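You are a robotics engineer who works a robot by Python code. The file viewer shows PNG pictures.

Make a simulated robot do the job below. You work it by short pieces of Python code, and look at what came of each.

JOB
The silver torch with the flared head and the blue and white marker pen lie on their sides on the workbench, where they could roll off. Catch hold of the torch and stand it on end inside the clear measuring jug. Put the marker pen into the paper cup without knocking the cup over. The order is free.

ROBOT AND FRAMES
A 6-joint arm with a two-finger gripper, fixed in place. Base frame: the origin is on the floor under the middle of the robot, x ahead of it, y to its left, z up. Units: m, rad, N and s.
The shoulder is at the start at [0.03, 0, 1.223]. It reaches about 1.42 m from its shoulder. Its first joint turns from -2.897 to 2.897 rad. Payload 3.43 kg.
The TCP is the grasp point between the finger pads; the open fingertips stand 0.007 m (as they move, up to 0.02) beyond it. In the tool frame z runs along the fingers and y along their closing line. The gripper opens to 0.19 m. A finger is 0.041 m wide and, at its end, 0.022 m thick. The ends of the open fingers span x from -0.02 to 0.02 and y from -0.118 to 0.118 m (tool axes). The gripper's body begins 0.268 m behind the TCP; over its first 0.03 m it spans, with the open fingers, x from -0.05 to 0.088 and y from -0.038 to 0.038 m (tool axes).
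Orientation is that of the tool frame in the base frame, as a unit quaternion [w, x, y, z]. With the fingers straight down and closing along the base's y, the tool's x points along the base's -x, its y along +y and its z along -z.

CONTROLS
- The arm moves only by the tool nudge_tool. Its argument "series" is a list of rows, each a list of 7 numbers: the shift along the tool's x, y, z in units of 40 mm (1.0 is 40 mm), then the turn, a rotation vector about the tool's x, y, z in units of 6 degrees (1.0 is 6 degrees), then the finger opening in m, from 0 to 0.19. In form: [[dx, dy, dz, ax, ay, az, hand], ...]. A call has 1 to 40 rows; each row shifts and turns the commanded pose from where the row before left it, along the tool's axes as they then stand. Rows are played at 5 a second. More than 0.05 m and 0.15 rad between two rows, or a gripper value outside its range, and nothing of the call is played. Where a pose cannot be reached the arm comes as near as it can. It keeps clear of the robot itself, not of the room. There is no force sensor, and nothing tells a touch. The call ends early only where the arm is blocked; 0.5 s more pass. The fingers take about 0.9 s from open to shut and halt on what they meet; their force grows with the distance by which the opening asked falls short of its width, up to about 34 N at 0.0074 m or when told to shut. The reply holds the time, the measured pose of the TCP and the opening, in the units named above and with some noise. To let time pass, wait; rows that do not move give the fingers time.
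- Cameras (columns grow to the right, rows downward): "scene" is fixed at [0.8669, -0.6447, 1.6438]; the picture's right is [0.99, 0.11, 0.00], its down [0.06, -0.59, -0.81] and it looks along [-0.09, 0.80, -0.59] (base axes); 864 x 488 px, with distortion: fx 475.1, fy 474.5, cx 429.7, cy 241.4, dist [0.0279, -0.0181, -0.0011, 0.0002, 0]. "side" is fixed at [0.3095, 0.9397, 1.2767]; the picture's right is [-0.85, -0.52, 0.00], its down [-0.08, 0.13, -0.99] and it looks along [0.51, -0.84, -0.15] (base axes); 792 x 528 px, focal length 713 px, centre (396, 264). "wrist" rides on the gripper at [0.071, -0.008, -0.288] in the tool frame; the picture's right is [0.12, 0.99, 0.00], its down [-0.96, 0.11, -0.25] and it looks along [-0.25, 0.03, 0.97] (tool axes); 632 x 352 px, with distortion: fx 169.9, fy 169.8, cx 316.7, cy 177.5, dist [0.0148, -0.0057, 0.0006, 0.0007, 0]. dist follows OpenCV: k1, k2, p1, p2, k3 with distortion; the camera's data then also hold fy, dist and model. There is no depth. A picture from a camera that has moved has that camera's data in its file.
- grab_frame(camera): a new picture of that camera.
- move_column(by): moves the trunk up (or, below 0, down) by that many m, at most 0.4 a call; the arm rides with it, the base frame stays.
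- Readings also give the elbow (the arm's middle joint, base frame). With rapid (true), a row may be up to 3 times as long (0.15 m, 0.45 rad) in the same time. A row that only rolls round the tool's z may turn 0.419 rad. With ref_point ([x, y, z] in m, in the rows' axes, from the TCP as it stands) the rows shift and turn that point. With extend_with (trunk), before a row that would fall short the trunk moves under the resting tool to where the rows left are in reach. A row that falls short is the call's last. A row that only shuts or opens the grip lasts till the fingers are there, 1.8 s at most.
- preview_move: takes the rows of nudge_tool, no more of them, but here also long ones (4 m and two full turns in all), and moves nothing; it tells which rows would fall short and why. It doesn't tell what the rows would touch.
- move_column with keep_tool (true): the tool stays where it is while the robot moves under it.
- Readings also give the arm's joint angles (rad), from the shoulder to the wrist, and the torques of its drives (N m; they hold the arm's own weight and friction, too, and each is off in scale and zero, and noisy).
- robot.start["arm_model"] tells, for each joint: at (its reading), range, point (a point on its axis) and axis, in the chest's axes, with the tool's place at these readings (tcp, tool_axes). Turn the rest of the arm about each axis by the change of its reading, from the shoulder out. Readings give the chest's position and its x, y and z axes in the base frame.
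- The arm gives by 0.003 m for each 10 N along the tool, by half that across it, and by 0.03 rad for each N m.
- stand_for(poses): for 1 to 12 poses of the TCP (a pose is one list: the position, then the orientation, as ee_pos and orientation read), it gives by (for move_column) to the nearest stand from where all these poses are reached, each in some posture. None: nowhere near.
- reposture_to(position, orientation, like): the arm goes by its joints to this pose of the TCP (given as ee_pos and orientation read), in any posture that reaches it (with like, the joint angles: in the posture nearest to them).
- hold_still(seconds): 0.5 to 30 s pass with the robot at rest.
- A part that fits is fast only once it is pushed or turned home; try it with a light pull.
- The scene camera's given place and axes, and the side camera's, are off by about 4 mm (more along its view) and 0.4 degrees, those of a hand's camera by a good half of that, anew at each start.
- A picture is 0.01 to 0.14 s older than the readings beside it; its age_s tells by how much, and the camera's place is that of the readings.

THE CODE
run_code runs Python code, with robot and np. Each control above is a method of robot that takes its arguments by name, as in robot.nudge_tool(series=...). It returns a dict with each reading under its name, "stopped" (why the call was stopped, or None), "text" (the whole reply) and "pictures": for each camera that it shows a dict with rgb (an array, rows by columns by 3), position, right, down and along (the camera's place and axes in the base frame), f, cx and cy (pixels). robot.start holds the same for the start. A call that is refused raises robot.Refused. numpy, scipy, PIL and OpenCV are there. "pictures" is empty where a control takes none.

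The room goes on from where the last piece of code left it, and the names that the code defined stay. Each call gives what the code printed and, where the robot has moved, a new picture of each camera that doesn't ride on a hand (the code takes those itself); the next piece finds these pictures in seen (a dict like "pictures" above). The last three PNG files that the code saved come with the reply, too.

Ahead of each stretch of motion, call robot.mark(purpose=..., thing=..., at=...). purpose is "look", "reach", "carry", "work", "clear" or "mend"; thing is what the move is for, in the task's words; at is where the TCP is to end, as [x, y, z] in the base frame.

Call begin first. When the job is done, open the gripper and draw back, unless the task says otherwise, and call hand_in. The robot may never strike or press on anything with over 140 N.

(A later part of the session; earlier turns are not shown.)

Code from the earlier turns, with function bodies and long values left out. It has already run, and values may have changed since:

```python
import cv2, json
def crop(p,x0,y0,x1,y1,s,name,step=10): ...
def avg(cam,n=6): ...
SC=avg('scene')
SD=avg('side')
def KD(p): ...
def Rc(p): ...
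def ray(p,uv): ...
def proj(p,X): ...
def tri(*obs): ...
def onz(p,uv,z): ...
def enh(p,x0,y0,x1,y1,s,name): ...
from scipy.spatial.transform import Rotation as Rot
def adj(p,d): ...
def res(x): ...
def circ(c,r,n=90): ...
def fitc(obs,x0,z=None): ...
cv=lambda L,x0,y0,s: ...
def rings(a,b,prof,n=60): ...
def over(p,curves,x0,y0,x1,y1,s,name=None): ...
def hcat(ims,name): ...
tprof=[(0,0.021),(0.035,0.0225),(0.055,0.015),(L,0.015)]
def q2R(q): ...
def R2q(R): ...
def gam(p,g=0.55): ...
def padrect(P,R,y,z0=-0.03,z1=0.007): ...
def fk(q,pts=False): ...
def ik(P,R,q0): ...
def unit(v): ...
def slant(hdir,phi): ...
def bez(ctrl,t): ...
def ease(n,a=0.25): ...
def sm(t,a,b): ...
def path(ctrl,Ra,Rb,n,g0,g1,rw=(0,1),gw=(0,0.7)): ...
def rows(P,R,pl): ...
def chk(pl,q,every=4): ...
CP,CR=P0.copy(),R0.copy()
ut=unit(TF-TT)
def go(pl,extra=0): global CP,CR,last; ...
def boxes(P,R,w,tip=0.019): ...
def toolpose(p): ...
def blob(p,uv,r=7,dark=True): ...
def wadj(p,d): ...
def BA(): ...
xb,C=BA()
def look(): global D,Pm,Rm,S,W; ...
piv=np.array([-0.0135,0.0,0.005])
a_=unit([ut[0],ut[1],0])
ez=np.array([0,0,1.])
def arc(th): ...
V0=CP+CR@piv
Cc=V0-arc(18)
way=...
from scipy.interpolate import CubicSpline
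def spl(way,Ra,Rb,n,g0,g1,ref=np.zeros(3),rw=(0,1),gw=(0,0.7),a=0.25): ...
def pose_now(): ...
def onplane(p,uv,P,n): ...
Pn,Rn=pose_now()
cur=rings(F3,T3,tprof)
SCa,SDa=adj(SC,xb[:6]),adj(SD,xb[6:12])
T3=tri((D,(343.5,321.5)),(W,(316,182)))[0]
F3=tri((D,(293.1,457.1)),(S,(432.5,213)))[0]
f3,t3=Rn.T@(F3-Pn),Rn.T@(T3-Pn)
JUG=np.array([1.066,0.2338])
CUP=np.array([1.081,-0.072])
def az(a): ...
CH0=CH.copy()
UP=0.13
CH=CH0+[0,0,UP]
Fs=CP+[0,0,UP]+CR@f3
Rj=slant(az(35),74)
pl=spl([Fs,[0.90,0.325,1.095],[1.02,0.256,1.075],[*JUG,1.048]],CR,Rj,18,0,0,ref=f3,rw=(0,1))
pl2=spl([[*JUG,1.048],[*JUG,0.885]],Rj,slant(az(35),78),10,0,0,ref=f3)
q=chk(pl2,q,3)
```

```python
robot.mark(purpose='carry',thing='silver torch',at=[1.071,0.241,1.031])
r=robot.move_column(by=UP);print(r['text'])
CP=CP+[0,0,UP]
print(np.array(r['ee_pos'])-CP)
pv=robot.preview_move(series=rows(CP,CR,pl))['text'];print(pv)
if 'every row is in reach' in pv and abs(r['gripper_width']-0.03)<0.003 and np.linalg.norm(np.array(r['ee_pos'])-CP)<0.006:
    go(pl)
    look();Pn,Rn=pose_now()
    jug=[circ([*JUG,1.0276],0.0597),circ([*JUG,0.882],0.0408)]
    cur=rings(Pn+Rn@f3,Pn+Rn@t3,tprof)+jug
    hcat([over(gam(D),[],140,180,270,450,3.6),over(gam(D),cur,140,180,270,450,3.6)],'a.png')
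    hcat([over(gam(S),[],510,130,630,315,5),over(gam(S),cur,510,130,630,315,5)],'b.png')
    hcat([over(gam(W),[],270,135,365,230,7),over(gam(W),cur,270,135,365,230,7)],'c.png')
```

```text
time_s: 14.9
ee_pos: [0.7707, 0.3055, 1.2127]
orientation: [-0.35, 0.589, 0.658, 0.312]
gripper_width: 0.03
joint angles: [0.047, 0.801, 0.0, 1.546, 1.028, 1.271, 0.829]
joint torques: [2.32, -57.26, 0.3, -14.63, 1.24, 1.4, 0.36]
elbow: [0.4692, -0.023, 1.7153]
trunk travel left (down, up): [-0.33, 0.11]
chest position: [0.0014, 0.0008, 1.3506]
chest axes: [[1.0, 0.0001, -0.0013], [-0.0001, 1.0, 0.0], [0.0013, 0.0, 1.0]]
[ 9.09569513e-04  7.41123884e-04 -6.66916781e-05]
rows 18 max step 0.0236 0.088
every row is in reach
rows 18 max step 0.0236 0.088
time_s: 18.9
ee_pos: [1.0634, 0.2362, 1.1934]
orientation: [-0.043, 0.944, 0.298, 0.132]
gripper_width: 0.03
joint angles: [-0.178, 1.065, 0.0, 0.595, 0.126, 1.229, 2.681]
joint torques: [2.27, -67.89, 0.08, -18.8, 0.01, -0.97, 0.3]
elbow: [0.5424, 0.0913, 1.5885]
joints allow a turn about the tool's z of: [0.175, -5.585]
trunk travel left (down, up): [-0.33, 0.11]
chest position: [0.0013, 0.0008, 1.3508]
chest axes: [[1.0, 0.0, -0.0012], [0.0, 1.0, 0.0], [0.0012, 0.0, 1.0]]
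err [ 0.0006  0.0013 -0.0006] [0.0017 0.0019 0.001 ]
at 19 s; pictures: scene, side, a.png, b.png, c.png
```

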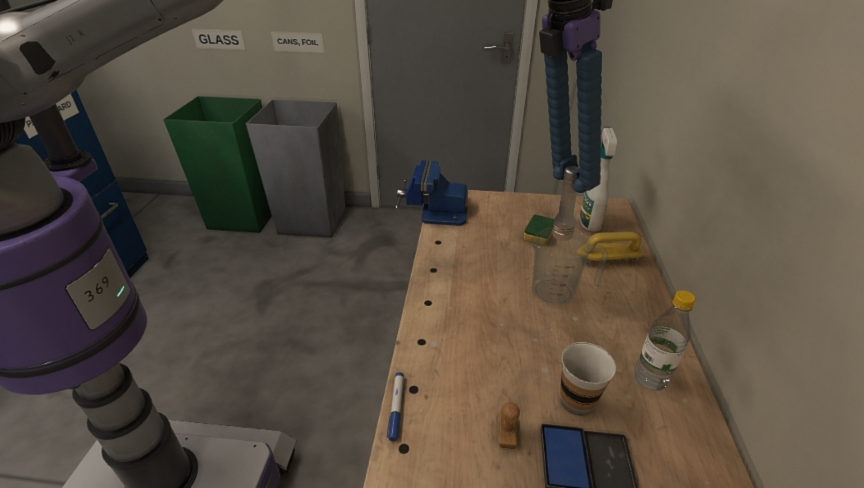

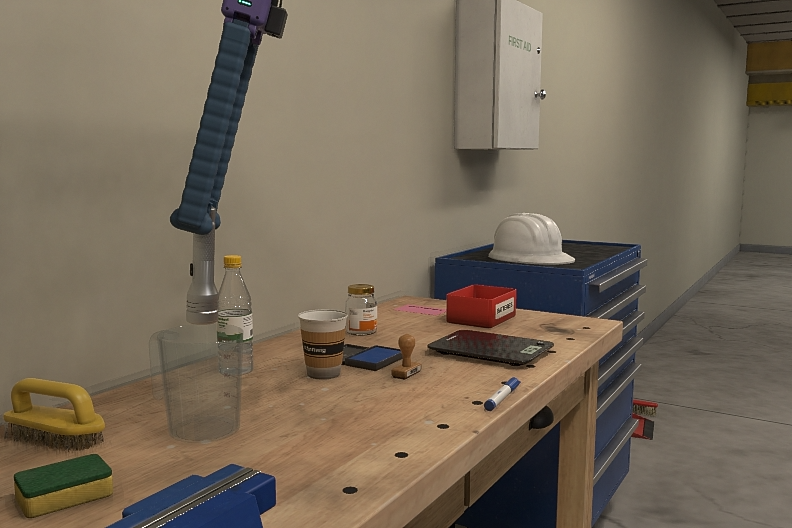

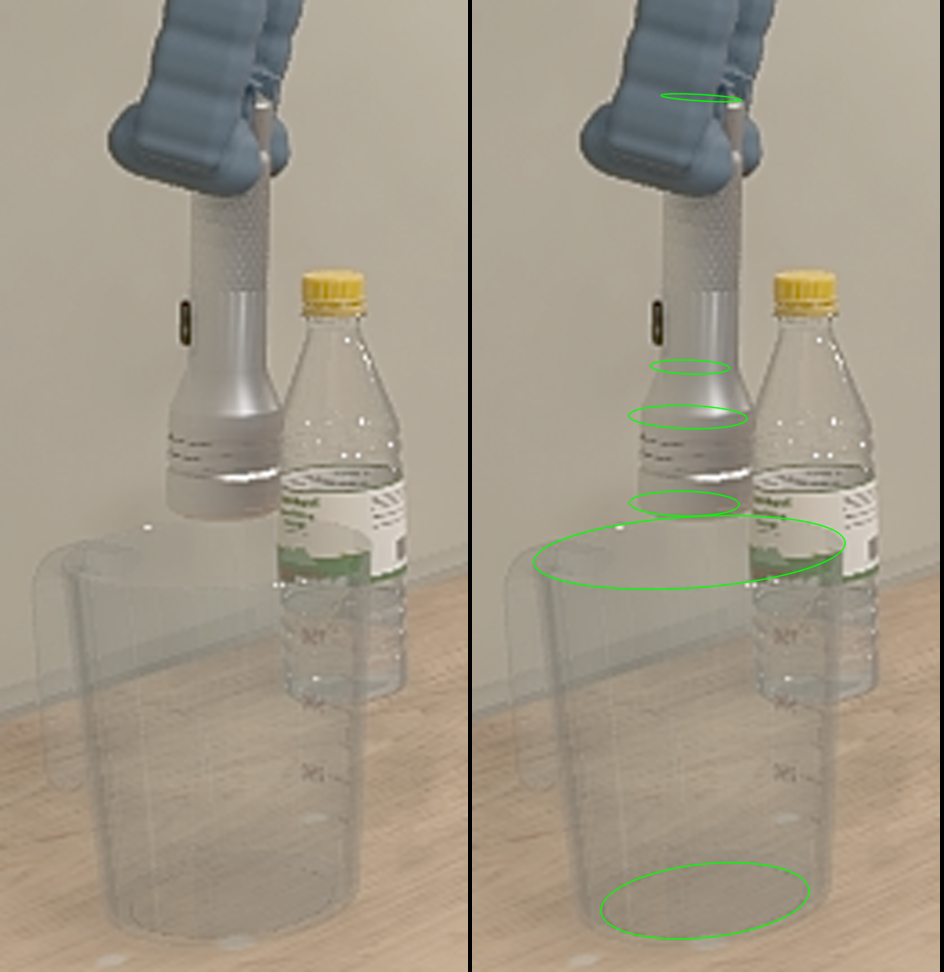

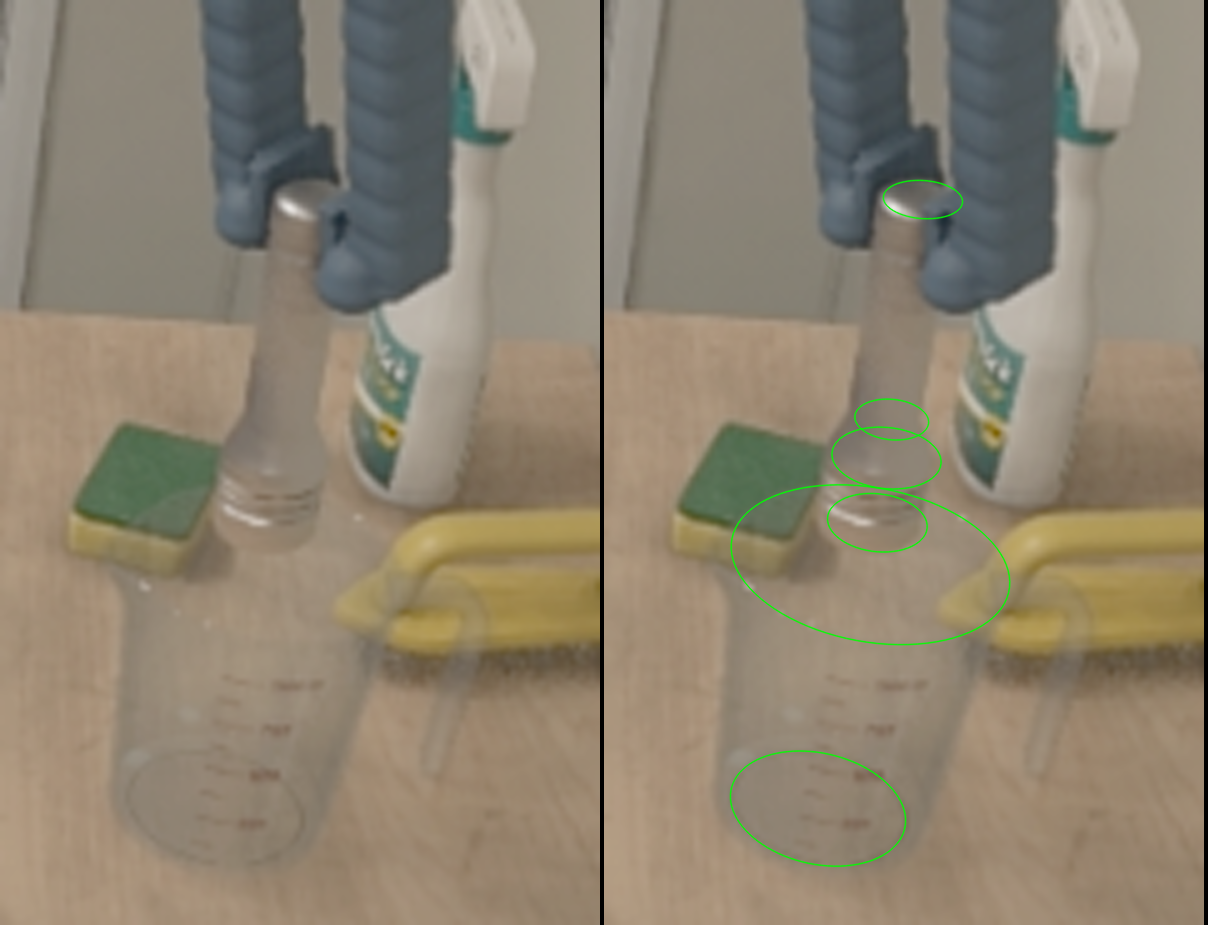

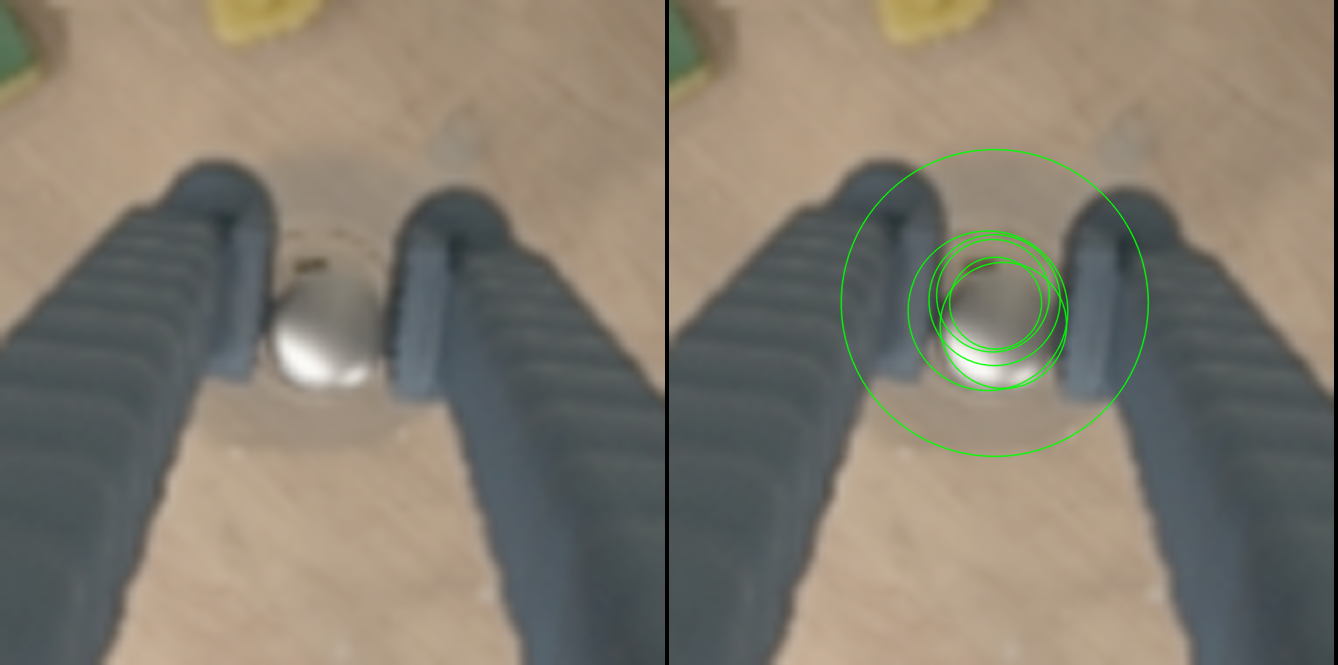

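```python
crop(gam(D,0.8),170,200,235,330,8,'a.png',5)
crop(gam(S,0.8),545,160,595,245,12,'b.png',5)
g=D['rgb'].astype(float)
for y in (238,245,255,275,298,305,315): print(y,' '.join('%d:%d'%(x,g[y,x,0]-g[y,x,2]) for x in range(184,222)))
```

```text
238 184:31 185:31 186:31 187:31 188:31 189:31 190:31 191:30 192:29 193:25 194:22 195:21 196:21 197:19 198:18 199:17 200:16 201:15 202:13 203:12 204:12 205:12 206:11 207:10 208:11 209:11 210:11 211:13 212:15 213:17 214:22 215:27 216:31 217:31 218:30 219:31 220:32 221:31
245 184:30 185:30 186:30 187:30 188:30 189:31 190:30 191:30 192:28 193:25 194:23 195:22 196:21 197:20 198:20 199:20 200:18 201:17 202:16 203:15 204:14 205:12 206:12 207:12 208:11 209:10 210:11 211:12 212:15 213:18 214:22 215:28 216:30 217:31 218:31 219:31 220:31 221:30
255 184:31 185:31 186:30 187:30 188:30 189:30 190:30 191:29 192:27 193:25 194:23 195:23 196:22 197:22 198:20 199:20 200:19 201:18 202:16 203:15 204:14 205:13 206:13 207:11 208:11 209:11 210:12 211:12 212:14 213:18 214:24 215:29 216:30 217:31 218:31 219:31 220:31 221:30
275 184:30 185:30 186:30 187:30 188:30 189:27 190:22 191:17 192:16 193:18 194:20 195:21 196:20 197:19 198:19 199:17 200:17 201:16 202:15 203:15 204:14 205:12 206:10 207:9 208:9 209:10 210:10 211:12 212:14 213:18 214:27 215:30 216:32 217:31 218:32 219:33 220:32 221:32
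298 184:30 185:29 186:27 187:26 188:24 189:24 190:23 191:24 192:23 193:23 194:22 195:22 196:21 197:20 198:19 199:19 200:17 201:17 202:17 203:16 204:16 205:14 206:13 207:13 208:12 209:13 210:14 211:14 212:16 213:18 214:21 215:21 216:22 217:23 218:25 219:26 220:29 221:29
305 184:31 185:29 186:26 187:23 188:22 189:22 190:22 191:23 192:22 193:22 194:21 195:21 196:20 197:20 198:20 199:19 200:18 201:18 202:19 203:17 204:16 205:15 206:15 207:15 208:14 209:14 210:15 211:15 212:17 213:19 214:19 215:20 216:20 217:21 218:23 219:26 220:29 221:29
315 184:30 185:29 186:27 187:25 188:24 189:24 190:24 191:24 192:24 193:23 194:22 195:21 196:20 197:21 198:19 199:19 200:18 201:18 202:18 203:17 204:17 205:16 206:16 207:16 208:15 209:15 210:17 211:18 212:19 213:21 214:23 215:23 216:24 217:23 218:24 219:23 220:21 221:21
at 19 s; pictures: a.png, b.png
```

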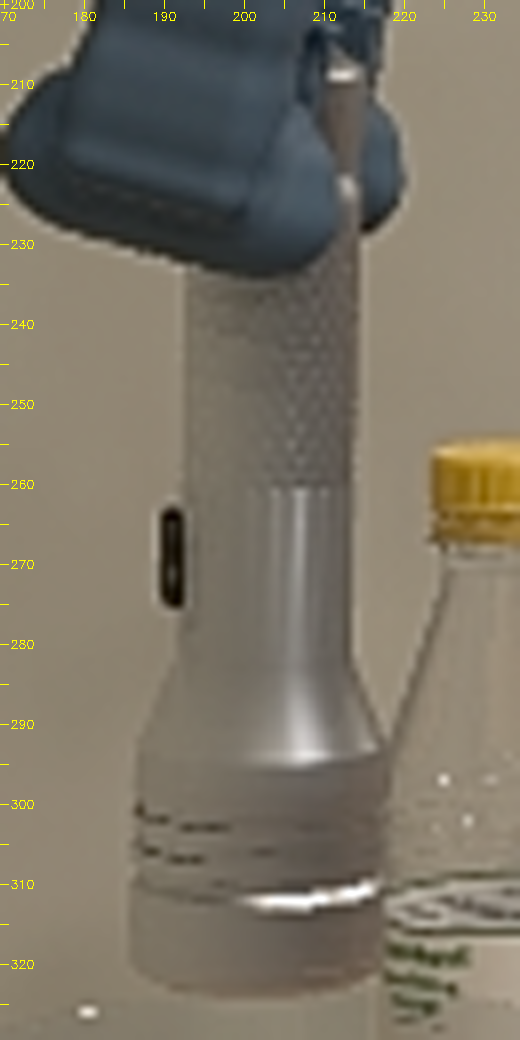

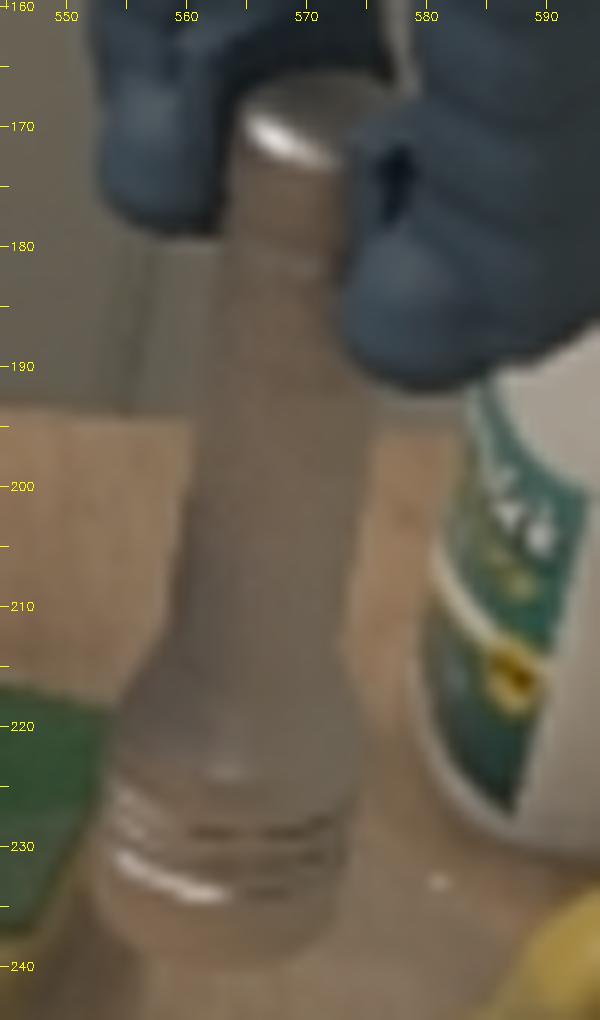

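```python
F4=tri((D,(201.9,320.1)),(S,(562.5,234.0)));T4=tri((D,(204.05,207.6)),(S,(572.1,169.4)));print(F4,T4)
F4,T4=F4[0],T4[0];u4=unit(F4-T4);print(u4,np.linalg.norm(F4-T4),np.degrees(np.arccos(-u4[2])))
f4,t4=CR.T@(F4-CP),CR.T@(T4-CP);print(f4.round(4),t4.round(4),np.degrees(np.arctan2((f4-t4)[0],(f4-t4)[2])),np.degrees(np.arctan2((f4-t4)[1],(f4-t4)[2])))
ax=np.cross(u4,-ez);Rv=Rot.from_rotvec(unit(ax)*np.arcsin(np.linalg.norm(ax))).as_matrix()@CR
print(Rv.round(3))
Fend=np.r_[JUG+0.003*np.array(az(215)[:2]),0.885];Pend=Fend-Rv@f4;print(Pend)
for w in (0.03,0.046):
    c=np.array([[x,y,z] for x in(-.027,.027) for y in(-w/2-.022,w/2+.022) for z in (0.015,0.0)])@Rv.T+Pend
    print(w,np.c_[np.linalg.norm(c[:,:2]-JUG,axis=1),c[:,2]].round(4).tolist())
cur=rings(F4,T4,[(0,0.0225),(0.035,0.0225),(0.055,0.0148),(0.161,0.0148)])
hcat([over(gam(D),cur,170,200,235,330,7),over(gam(S),cur,545,160,595,245,10)],'a.png')
```

```text
(array([1.0625, 0.2343, 1.0466]), [0.001, 0.001]) (array([1.0542, 0.2291, 1.2066]), [0.0004, 0.0004])
[ 0.05177808  0.03243928 -0.99813162] 0.16029950093496853 3.5029850075682205
[-0.0412  0.0003  0.1415] [-0.0065 -0.0002 -0.015 ] -12.501591094382379 0.18345573066700782
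[[ 0.8    0.573  0.176]
 [ 0.559 -0.819  0.127]
 [ 0.216 -0.003 -0.976]]
[1.07149119 0.23750453 1.03208787]
0.03 [[0.0405, 1.0117], [0.0419, 1.0264], [0.0406, 1.0115], [0.042, 1.0261], [0.0517, 1.0234], [0.0495, 1.038], [0.0518, 1.0232], [0.0497, 1.0378]]
0.046 [[0.0479, 1.0117], [0.049, 1.0264], [0.048, 1.0115], [0.0492, 1.0261], [0.0577, 1.0234], [0.0557, 1.0381], [0.0578, 1.0231], [0.0559, 1.0378]]
at 19 s; pictures: a.png
```

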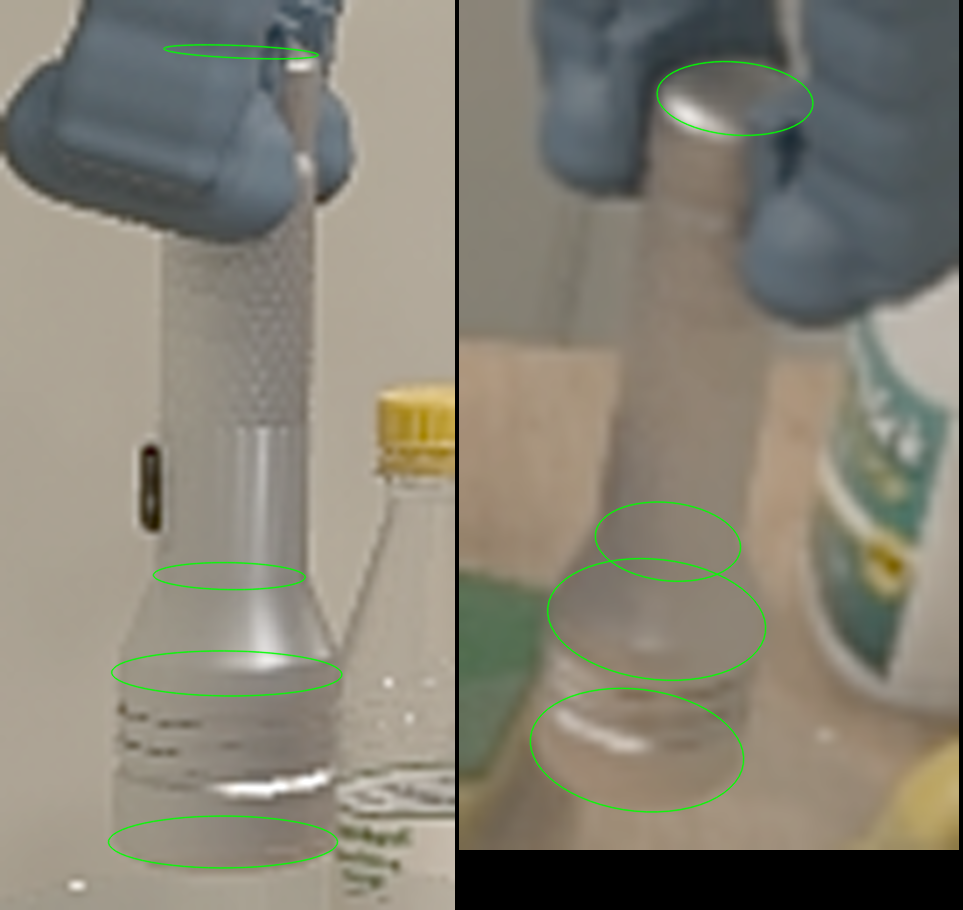

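```python
Fend=np.r_[JUG+0.007*np.array(az(215)[:2]),0.8865]
pl=spl([F4,(F4+Fend)/2,Fend],CR,Rv,14,0,0,ref=f4,rw=(0,0.7),a=0.4)
chk(pl,np.array(last['joint angles']),4)
go(pl)
look()
cur=rings(CP+CR@f4,CP+CR@t4,[(0,0.0225),(0.035,0.0225),(0.055,0.0148),(0.1603,0.0148)])+jug
hcat([over(gam(D,.8),[],145,295,260,450,6),over(gam(D,.8),cur,145,295,260,450,6)],'a.png')
hcat([over(gam(S,.8),[],520,200,610,310,7),over(gam(S,.8),cur,520,200,610,310,7)],'b.png')
hcat([over(gam(W),[],270,135,365,230,7),over(gam(W),cur,270,135,365,230,7)],'c.png')
```

```text
0 [1.063 0.235 1.193] [-0.18  1.08  0.58  0.12  1.23  2.68] 0.0 wrist [0.97 0.17 1.59]
4 [1.065 0.236 1.148] [-0.18  1.13  0.56  0.11  1.22  2.69] 0.0 wrist [0.98 0.18 1.55]
8 [1.069 0.237 1.079] [-0.19  1.23  0.49  0.1   1.23  2.69] 0.0 wrist [1.   0.18 1.48]
12 [1.068 0.235 1.035] [-0.19  1.24  0.56  0.1   1.14  2.68] 0.0 wrist [1.   0.18 1.44]
13 [1.068 0.235 1.034] [-0.19  1.24  0.56  0.1   1.14  2.68] 0.0 wrist [1.   0.18 1.44]
max dq [0.   0.03 0.03 0.   0.03 0.  ]
rows 14 max step 0.0172 0.009
time_s: 21.9
ee_pos: [1.0668, 0.2347, 1.0338]
orientation: [-0.035, 0.948, 0.299, 0.104]
gripper_width: 0.03
joint angles: [-0.187, 1.218, 0.0, 0.609, 0.105, 1.115, 2.679]
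joint torques: [1.97, -71.67, 0.4, -18.05, -0.04, -0.94, 0.31]
elbow: [0.5722, 0.1025, 1.5043]
joints allow a turn about the tool's z of: [0.175, -5.585]
trunk travel left (down, up): [-0.33, 0.11]
chest position: [0.0016, 0.0009, 1.3507]
chest axes: [[1.0, 0.0, -0.0014], [0.0, 1.0, -0.0001], [0.0014, 0.0001, 1.0]]
err [-0.0014 -0.0005  0.0002] [ 0.0018 -0.0008  0.0007]
at 22 s; pictures: scene, side, a.png, b.png, c.png
```

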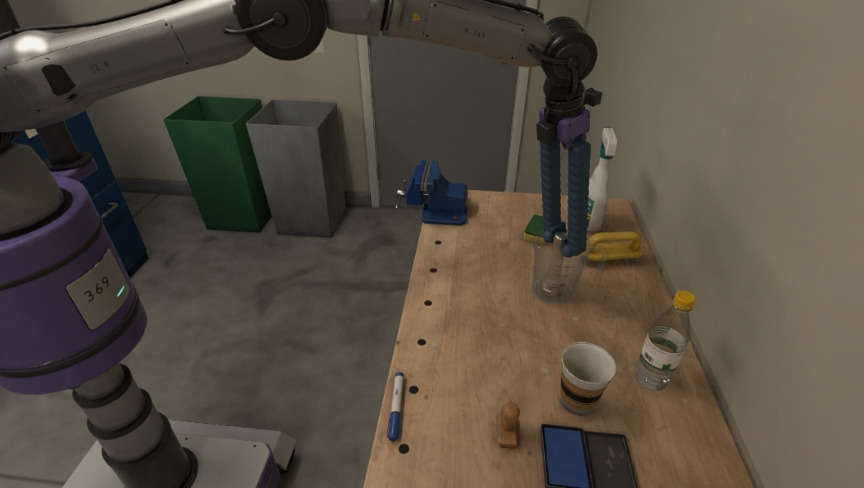

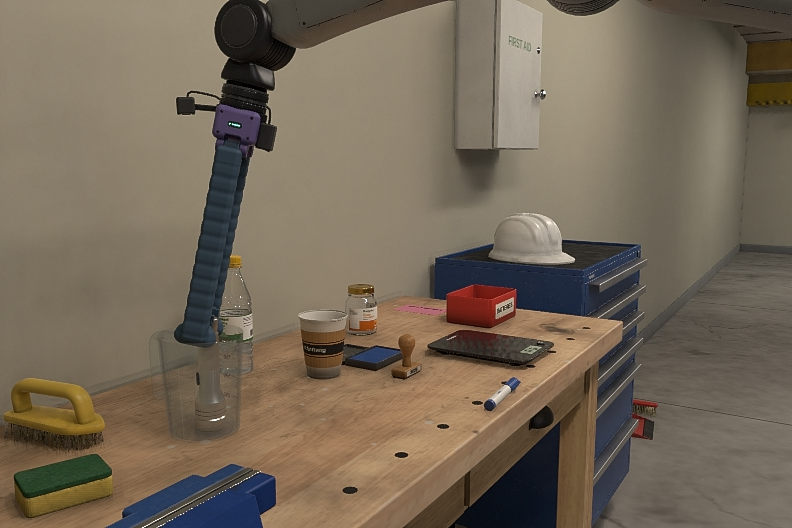

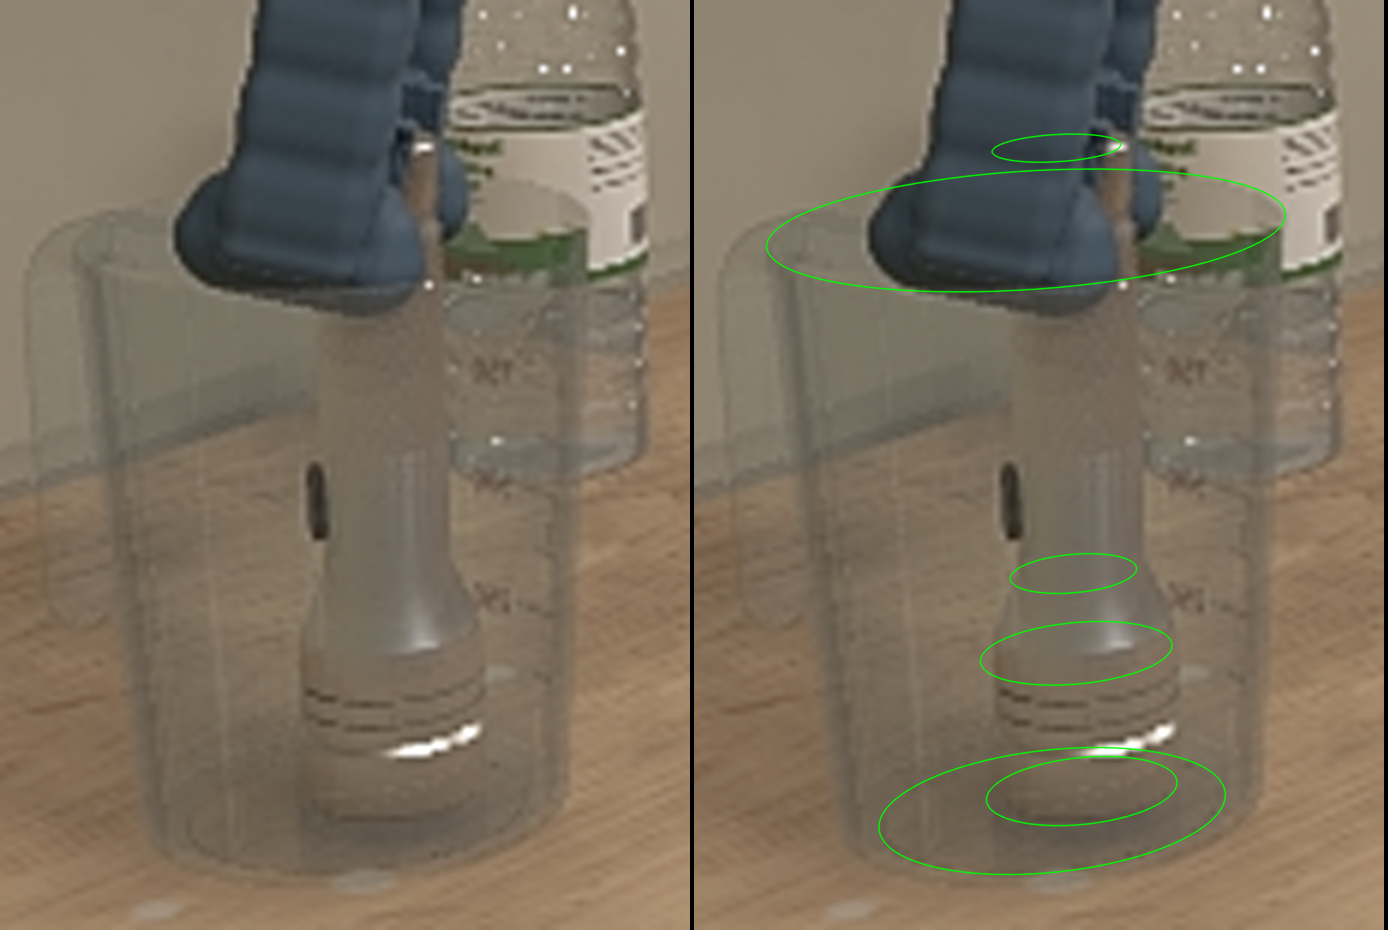

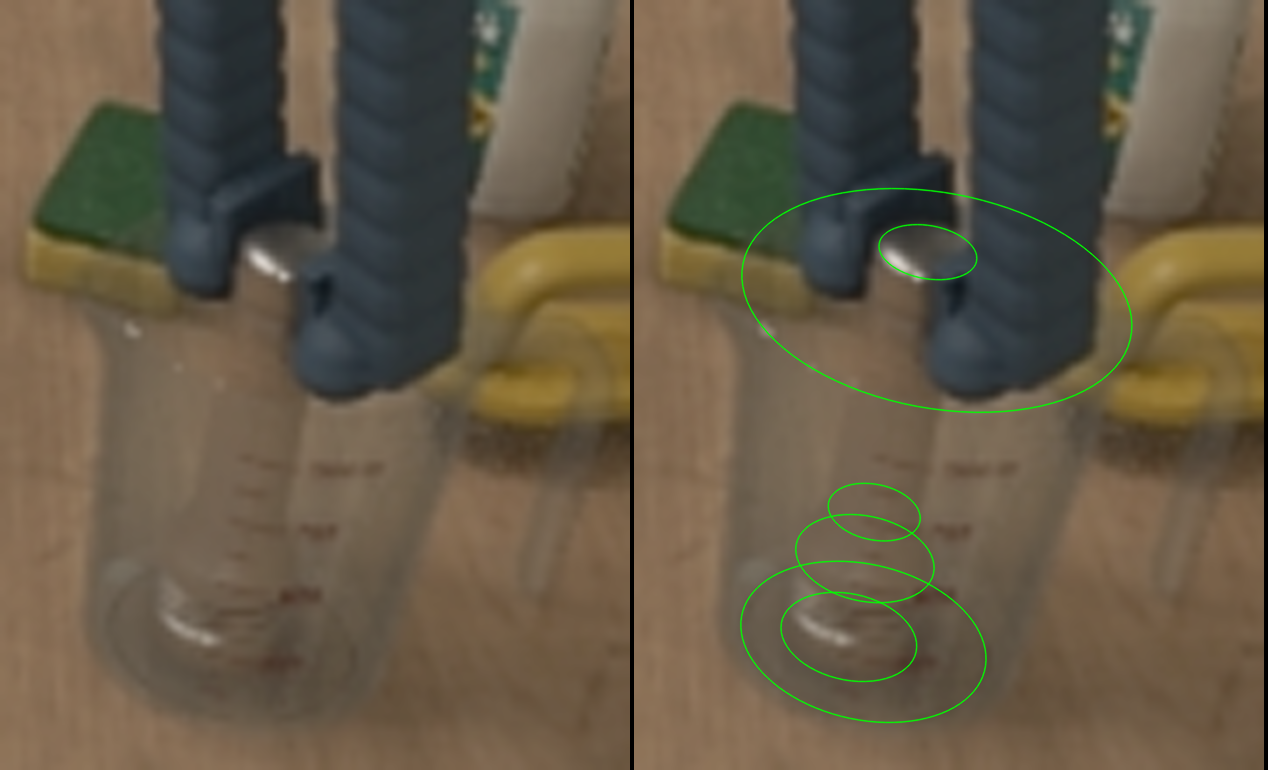

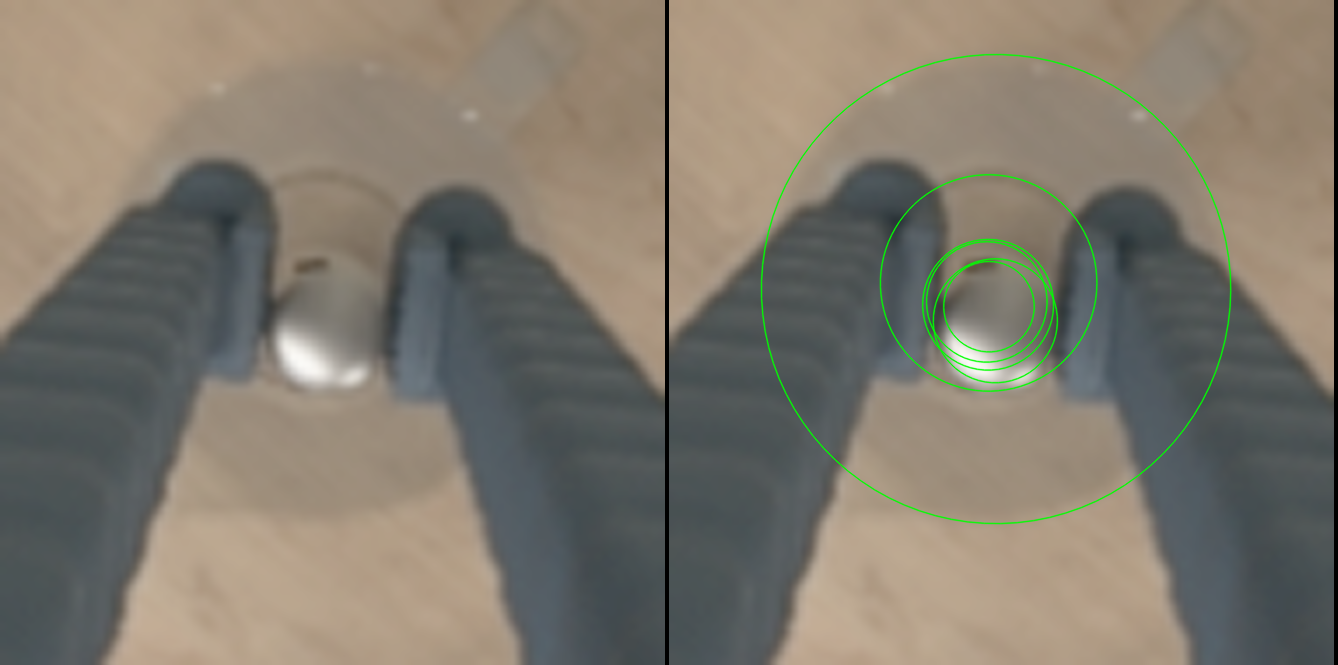

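```python
Dprev=D
go([(CP+[0,0,-0.002],CR,0),(CP+[0,0,-0.0038],CR,0)])
look()
hcat([over(gam(Dprev,.8),[],170,305,250,445,7),over(gam(D,.8),[],170,305,250,445,7)],'a.png')
def shift(a,b,x0,y0,x1,y1):
    A=cv2.cvtColor(a['rgb'],cv2.COLOR_RGB2GRAY).astype(np.float32);B=cv2.cvtColor(b['rgb'],cv2.COLOR_RGB2GRAY).astype(np.float32)
    M=np.array([[1,0,x0],[0,1,y0]],np.float32)
    cc,M=cv2.findTransformECC(np.ascontiguousarray(A[y0:y1,x0:x1]),B,M,cv2.MOTION_TRANSLATION,(3,100,1e-5),None,3);return round(cc,3),(M[:,2]-[x0,y0]).round(2)
print('finger',shift(Dprev,D,170,310,200,345),'button',shift(Dprev,D,192,368,204,388))
```

```text
rows 2 max step 0.002 0.0
time_s: 22.4
ee_pos: [1.0671, 0.2349, 1.0335]
orientation: [-0.035, 0.948, 0.299, 0.104]
gripper_width: 0.03
joint angles: [-0.187, 1.223, 0.0, 0.599, 0.103, 1.121, 2.681]
joint torques: [2.51, -64.76, 0.33, -15.81, -0.35, -0.68, 0.28]
elbow: [0.5731, 0.101, 1.5045]
joints allow a turn about the tool's z of: [0.175, -5.585]
trunk travel left (down, up): [-0.33, 0.11]
chest position: [0.0012, 0.0009, 1.3508]
chest axes: [[1.0, 0.0, -0.0011], [0.0, 1.0, 0.0], [0.0011, 0.0, 1.0]]
err [-0.0011 -0.0003  0.0037] [ 0.0018 -0.0008  0.0007]
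finger (0.999, array([-0.19,  0.04])) button (0.998, array([-0.2 ,  0.04]))
at 22 s; pictures: scene, side, a.png
```

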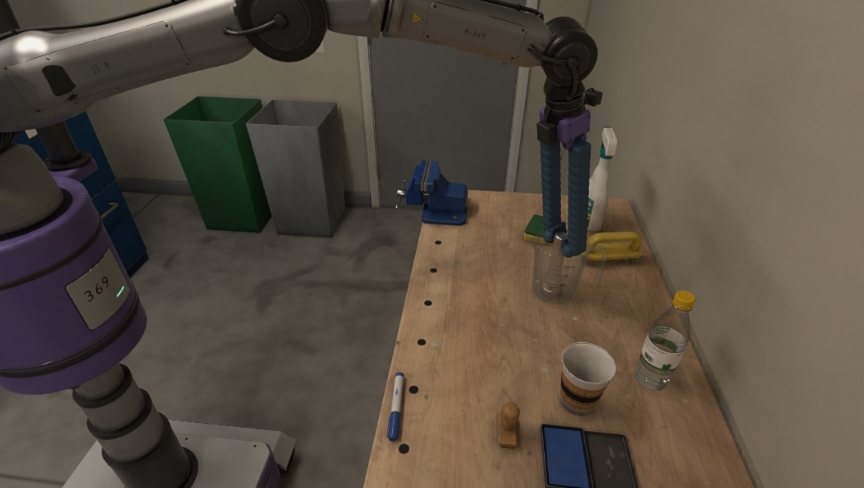

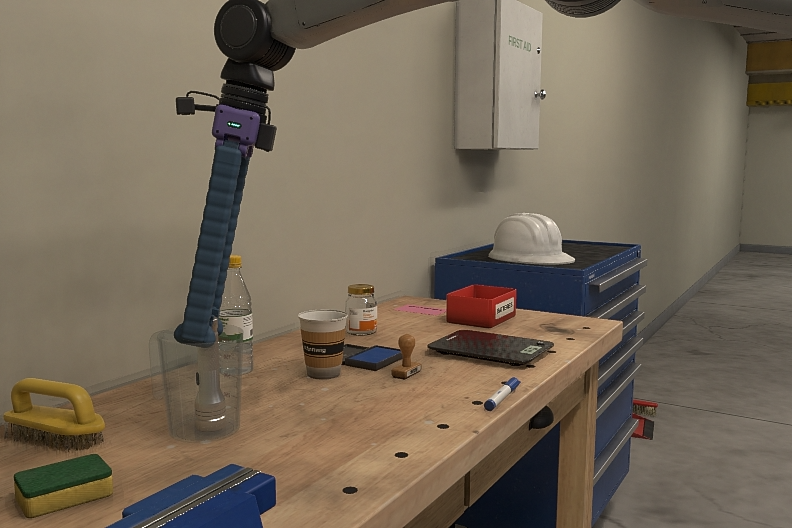

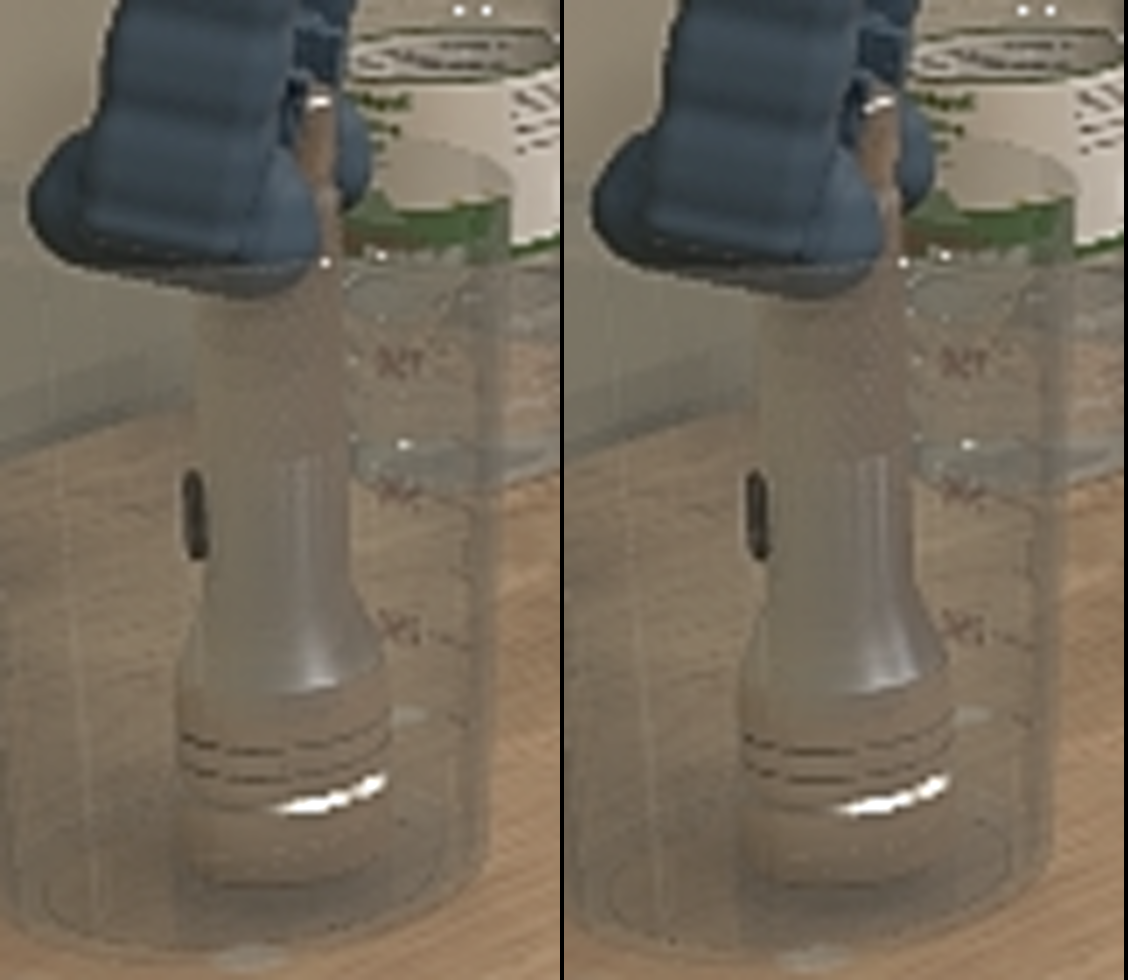

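```python
up=CP+[0,0,0.003];top=up+np.array([-0.012,-0.009,0.062])
robot.mark(purpose='clear',thing='silver torch',at=top.tolist())
pl=[(CP+[0,0,0.002],CR,0.0),(up,CR,0.038),(up,CR,0.046)]+path([up,up+[0,0,0.035],top],CR,CR,6,0.046,0.046)
go(pl)
look()
hcat([over(gam(Dprev,.8),[],145,270,260,450,5),over(gam(D,.8),jug,145,270,260,450,5)],'a.png')
print('button',shift(Dprev,D,192,368,204,388))
PE=tri((SCa,(398.8,374.6)),(SDa,(488.6,404.8)));PC=tri((SCa,(392.3,437.3)),(SDa,(514,381.3)));print(PE,PC,'pen shift',shift(SD,D,480,372,524,412))
```

```text
rows 9 max step 0.0134 0.0
time_s: 24.9
ee_pos: [1.0561, 0.228, 1.0954]
orientation: [-0.035, 0.948, 0.299, 0.104]
gripper_width: 0.0457
joint angles: [-0.182, 1.138, 0.0, 0.646, 0.103, 1.161, 2.679]
joint torques: [1.75, -67.69, 0.1, -17.2, -0.26, -0.78, 0.38]
elbow: [0.5586, 0.0982, 1.5522]
joints allow a turn about the tool's z of: [0.175, -5.585]
trunk travel left (down, up): [-0.33, 0.11]
chest position: [0.0016, 0.0009, 1.3507]
chest axes: [[1.0, 0.0, -0.0014], [0.0, 1.0, -0.0001], [0.0014, 0.0001, 1.0]]
err [-0.0001  0.0018  0.0006] [ 0.0018 -0.0008  0.0007]
button (0.997, array([-0.27,  0.09]))
(array([ 0.744 , -0.057 ,  0.8905]), [0.0001, 0.0001]) (array([ 0.7545, -0.1886,  0.8907]), [0.0001, 0.0001]) pen shift (0.998, array([ 0.01, -0.03]))
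at 25 s; pictures: scene, side, a.png
```

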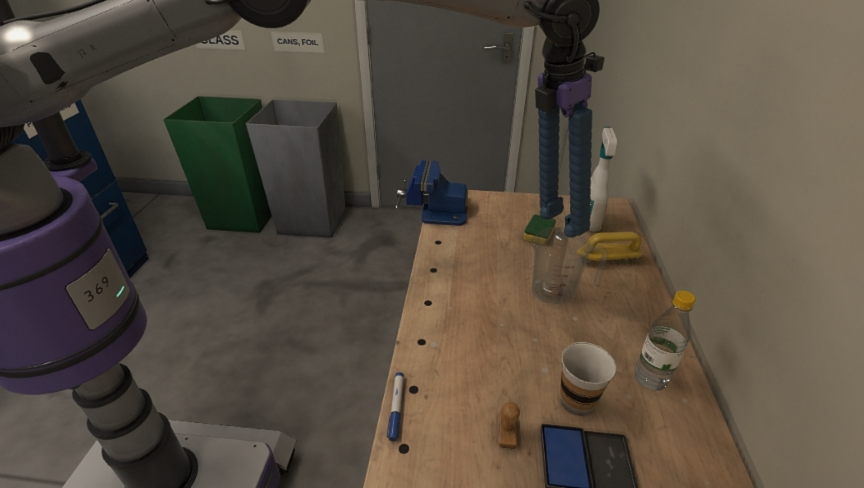

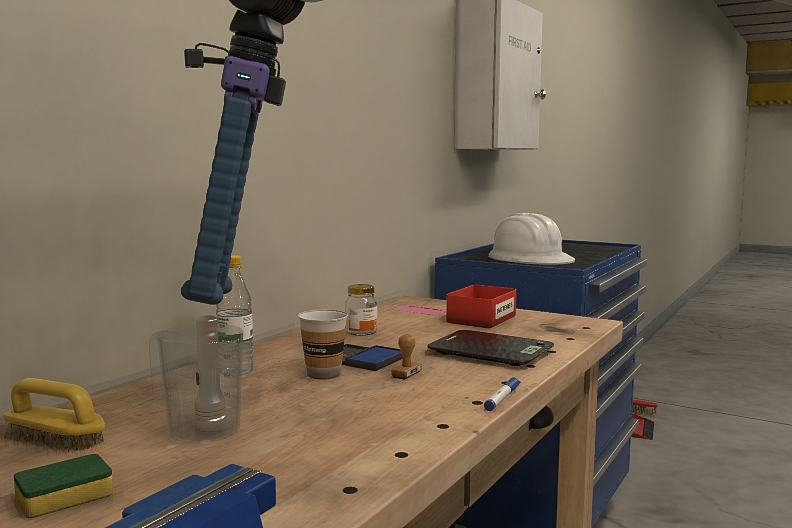

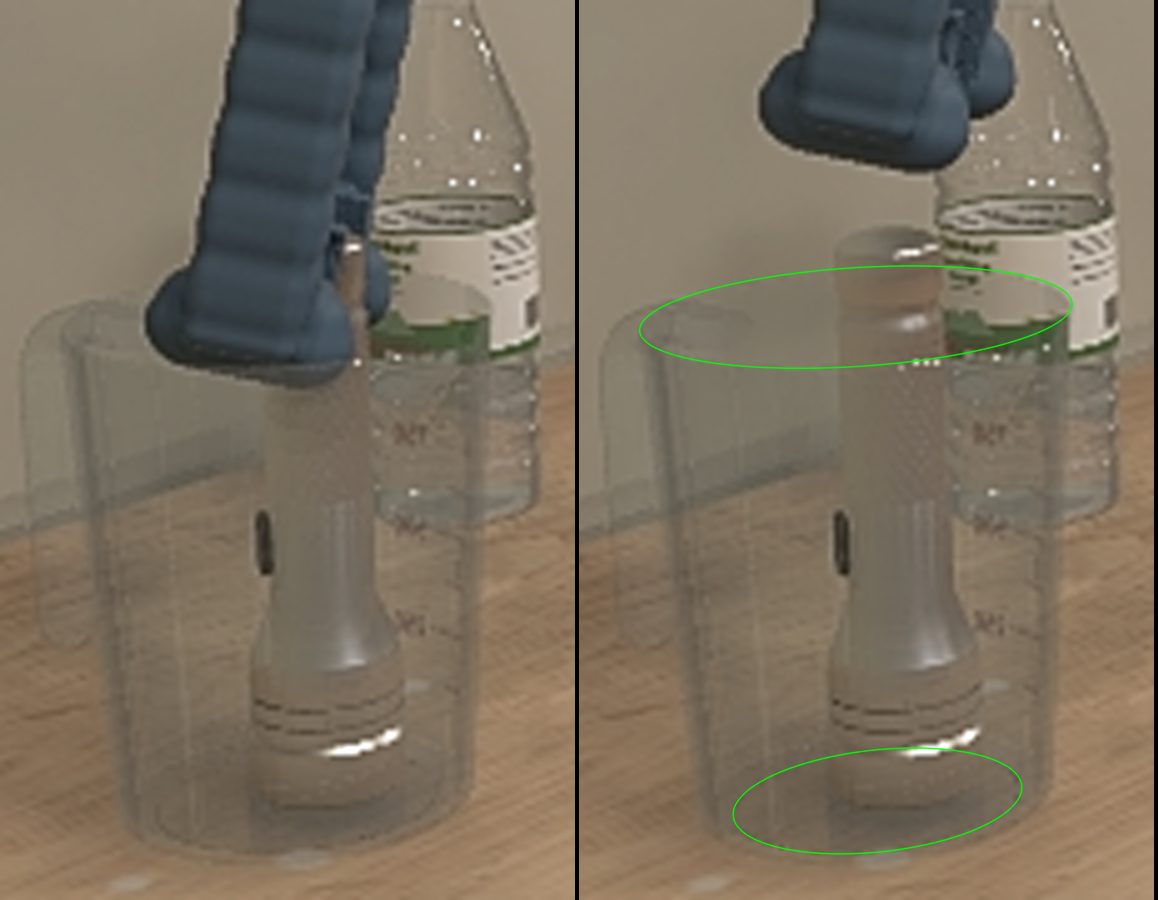

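```python
PE,PC=PE[0],PC[0];upn=unit((PE-PC)*[1,1,0]);Lp=np.linalg.norm(PE-PC)
Rp=slant(upn,90);Gp=PE-0.012*upn;Gp[2]=0.8815+0.02+0.002;print(Gp,Lp)
prep=Gp+[0,0,0.03]
plA=path([CP,CP+[-0.10,-0.09,0.01],prep+[0.03,0.03,0.13],prep],CR,Rp,19,0.046,0.046,rw=(0,0.9))
q=chk(plA,np.array(last['joint angles']),3)
print(robot.preview_move(series=rows(CP,CR,plA))['text'])
pb=Rp.T@(PC-Gp);print('cap end in tool',pb)
Rcup=slant(az(45),7)
def carry(P,R,pb,end,n=26):
    B0=P+R@pb
    return spl([B0,B0+[0.004,0.002,0.04],B0+[0.07,0.025,0.125],[0.96,-0.115,1.04],end],R,Rcup,n,0,0,ref=pb,rw=(0.05,1))
plB=carry(Gp,Rp,pb,np.r_[CUP,1.012]);q=chk(plB,q,3);rows(Gp,Rp,plB)
q=chk(spl([np.r_[CUP,1.012],np.r_[CUP,0.897]],Rcup,Rcup,6,0,0,ref=pb),q,2);print(fk(q,True)[2].round(3))
```

```text
[ 0.74495441 -0.06896199  0.9035    ] 0.13201836993388458
0 [1.054 0.224 1.095] [-0.18  1.15  0.64  0.1   1.16  2.67] 0.0 wrist [0.98 0.17 1.5 ]
3 [1.008 0.182 1.096] [-0.14  1.02  0.9   0.11  1.06  2.47] 0.0 wrist [0.95 0.13 1.5 ]
6 [0.938 0.117 1.086] [-0.08  0.9   1.18  0.12  0.95  2.17] 0.0 wrist [0.9  0.07 1.5 ]
9 [0.87  0.052 1.065] [-0.02  0.83  1.4   0.1   0.86  1.88] 0.0 wrist [0.85 0.02 1.48]
12 [ 0.806 -0.009  1.027] [0.03 0.79 1.58 0.06 0.75 1.61] 0.0 wrist [ 0.8  -0.02  1.44]
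15 [ 0.757 -0.058  0.966] [ 0.08  0.82  1.72 -0.    0.61  1.41] 0.0 wrist [ 0.76 -0.06  1.38]
18 [ 0.745 -0.069  0.934] [ 0.1   0.85  1.75 -0.    0.54  1.39] 0.0 wrist [ 0.75 -0.07  1.35]
max dq [0.02 0.05 0.11 0.02 0.05 0.1 ]
rows 19 max step 0.0321 0.078
every row is in reach
cap end in tool [-1.20018218e-01 -1.83016418e-17  1.28000000e-02]
0 [ 0.745 -0.069  0.905] [ 0.1   0.89  1.75 -0.    0.5   1.39] 0.0 wrist [ 0.75 -0.07  1.32]
3 [ 0.749 -0.068  0.938] [0.11 0.85 1.75 0.07 0.54 1.34] 0.0 wrist [ 0.74 -0.08  1.35]
6 [ 0.781 -0.065  1.015] [0.22 0.77 1.71 0.41 0.65 1.06] 0.0 wrist [ 0.74 -0.16  1.42]
9 [ 0.835 -0.061  1.08 ] [0.31 0.77 1.62 0.68 0.8  0.92] 0.0 wrist [ 0.75 -0.23  1.45]
12 [ 0.895 -0.058  1.122] [0.38 0.82 1.52 0.93 0.92 0.83] 0.0 wrist [ 0.76 -0.29  1.44]
15 [ 0.955 -0.059  1.143] [0.42 0.91 1.45 1.17 1.02 0.76] 0.0 wrist [ 0.77 -0.33  1.39]
18 [ 1.011 -0.062  1.147] [0.45 1.03 1.38 1.42 1.12 0.69] 0.0 wrist [ 0.78 -0.36  1.32]
21 [ 1.059 -0.068  1.14 ] [0.45 1.15 1.32 1.65 1.22 0.64] 0.0 wrist [ 0.79 -0.37  1.23]
24 [ 1.081 -0.071  1.133] [0.45 1.22 1.28 1.77 1.27 0.63] 0.0 wrist [ 0.79 -0.36  1.19]
25 [ 1.082 -0.071  1.133] [0.44 1.23 1.28 1.78 1.27 0.63] 0.0 wrist [ 0.79 -0.36  1.18]
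max dq [0.04 0.04 0.03 0.12 0.05 0.1 ]
rows 26 max step 0.0296 0.084
0 [ 1.082 -0.071  1.123] [0.44 1.24 1.27 1.78 1.27 0.62] 0.0 wrist [ 0.79 -0.36  1.17]
2 [ 1.082 -0.071  1.075] [0.44 1.31 1.22 1.79 1.28 0.59] 0.0 wrist [ 0.79 -0.36  1.13]
4 [ 1.082 -0.071  1.027] [0.44 1.39 1.17 1.79 1.28 0.57] 0.0 wrist [ 0.79 -0.36  1.08]
5 [ 1.082 -0.071  1.018] [0.44 1.41 1.15 1.79 1.28 0.57] 0.0 wrist [ 0.79 -0.36  1.07]
max dq [0.   0.04 0.03 0.   0.   0.01]
[[ 3.000e-02  1.000e-03  1.175e+00]
 [ 2.900e-02  1.000e-03  1.353e+00]
 [ 1.820e-01 -7.200e-02  1.381e+00]
 [ 5.440e-01 -2.440e-01  1.403e+00]
 [ 6.460e-01 -2.930e-01  1.312e+00]
 [ 7.910e-01 -3.620e-01  1.068e+00]
 [ 8.400e-01 -3.130e-01  1.060e+00]]
at 25 s; pictures: scene, side
```

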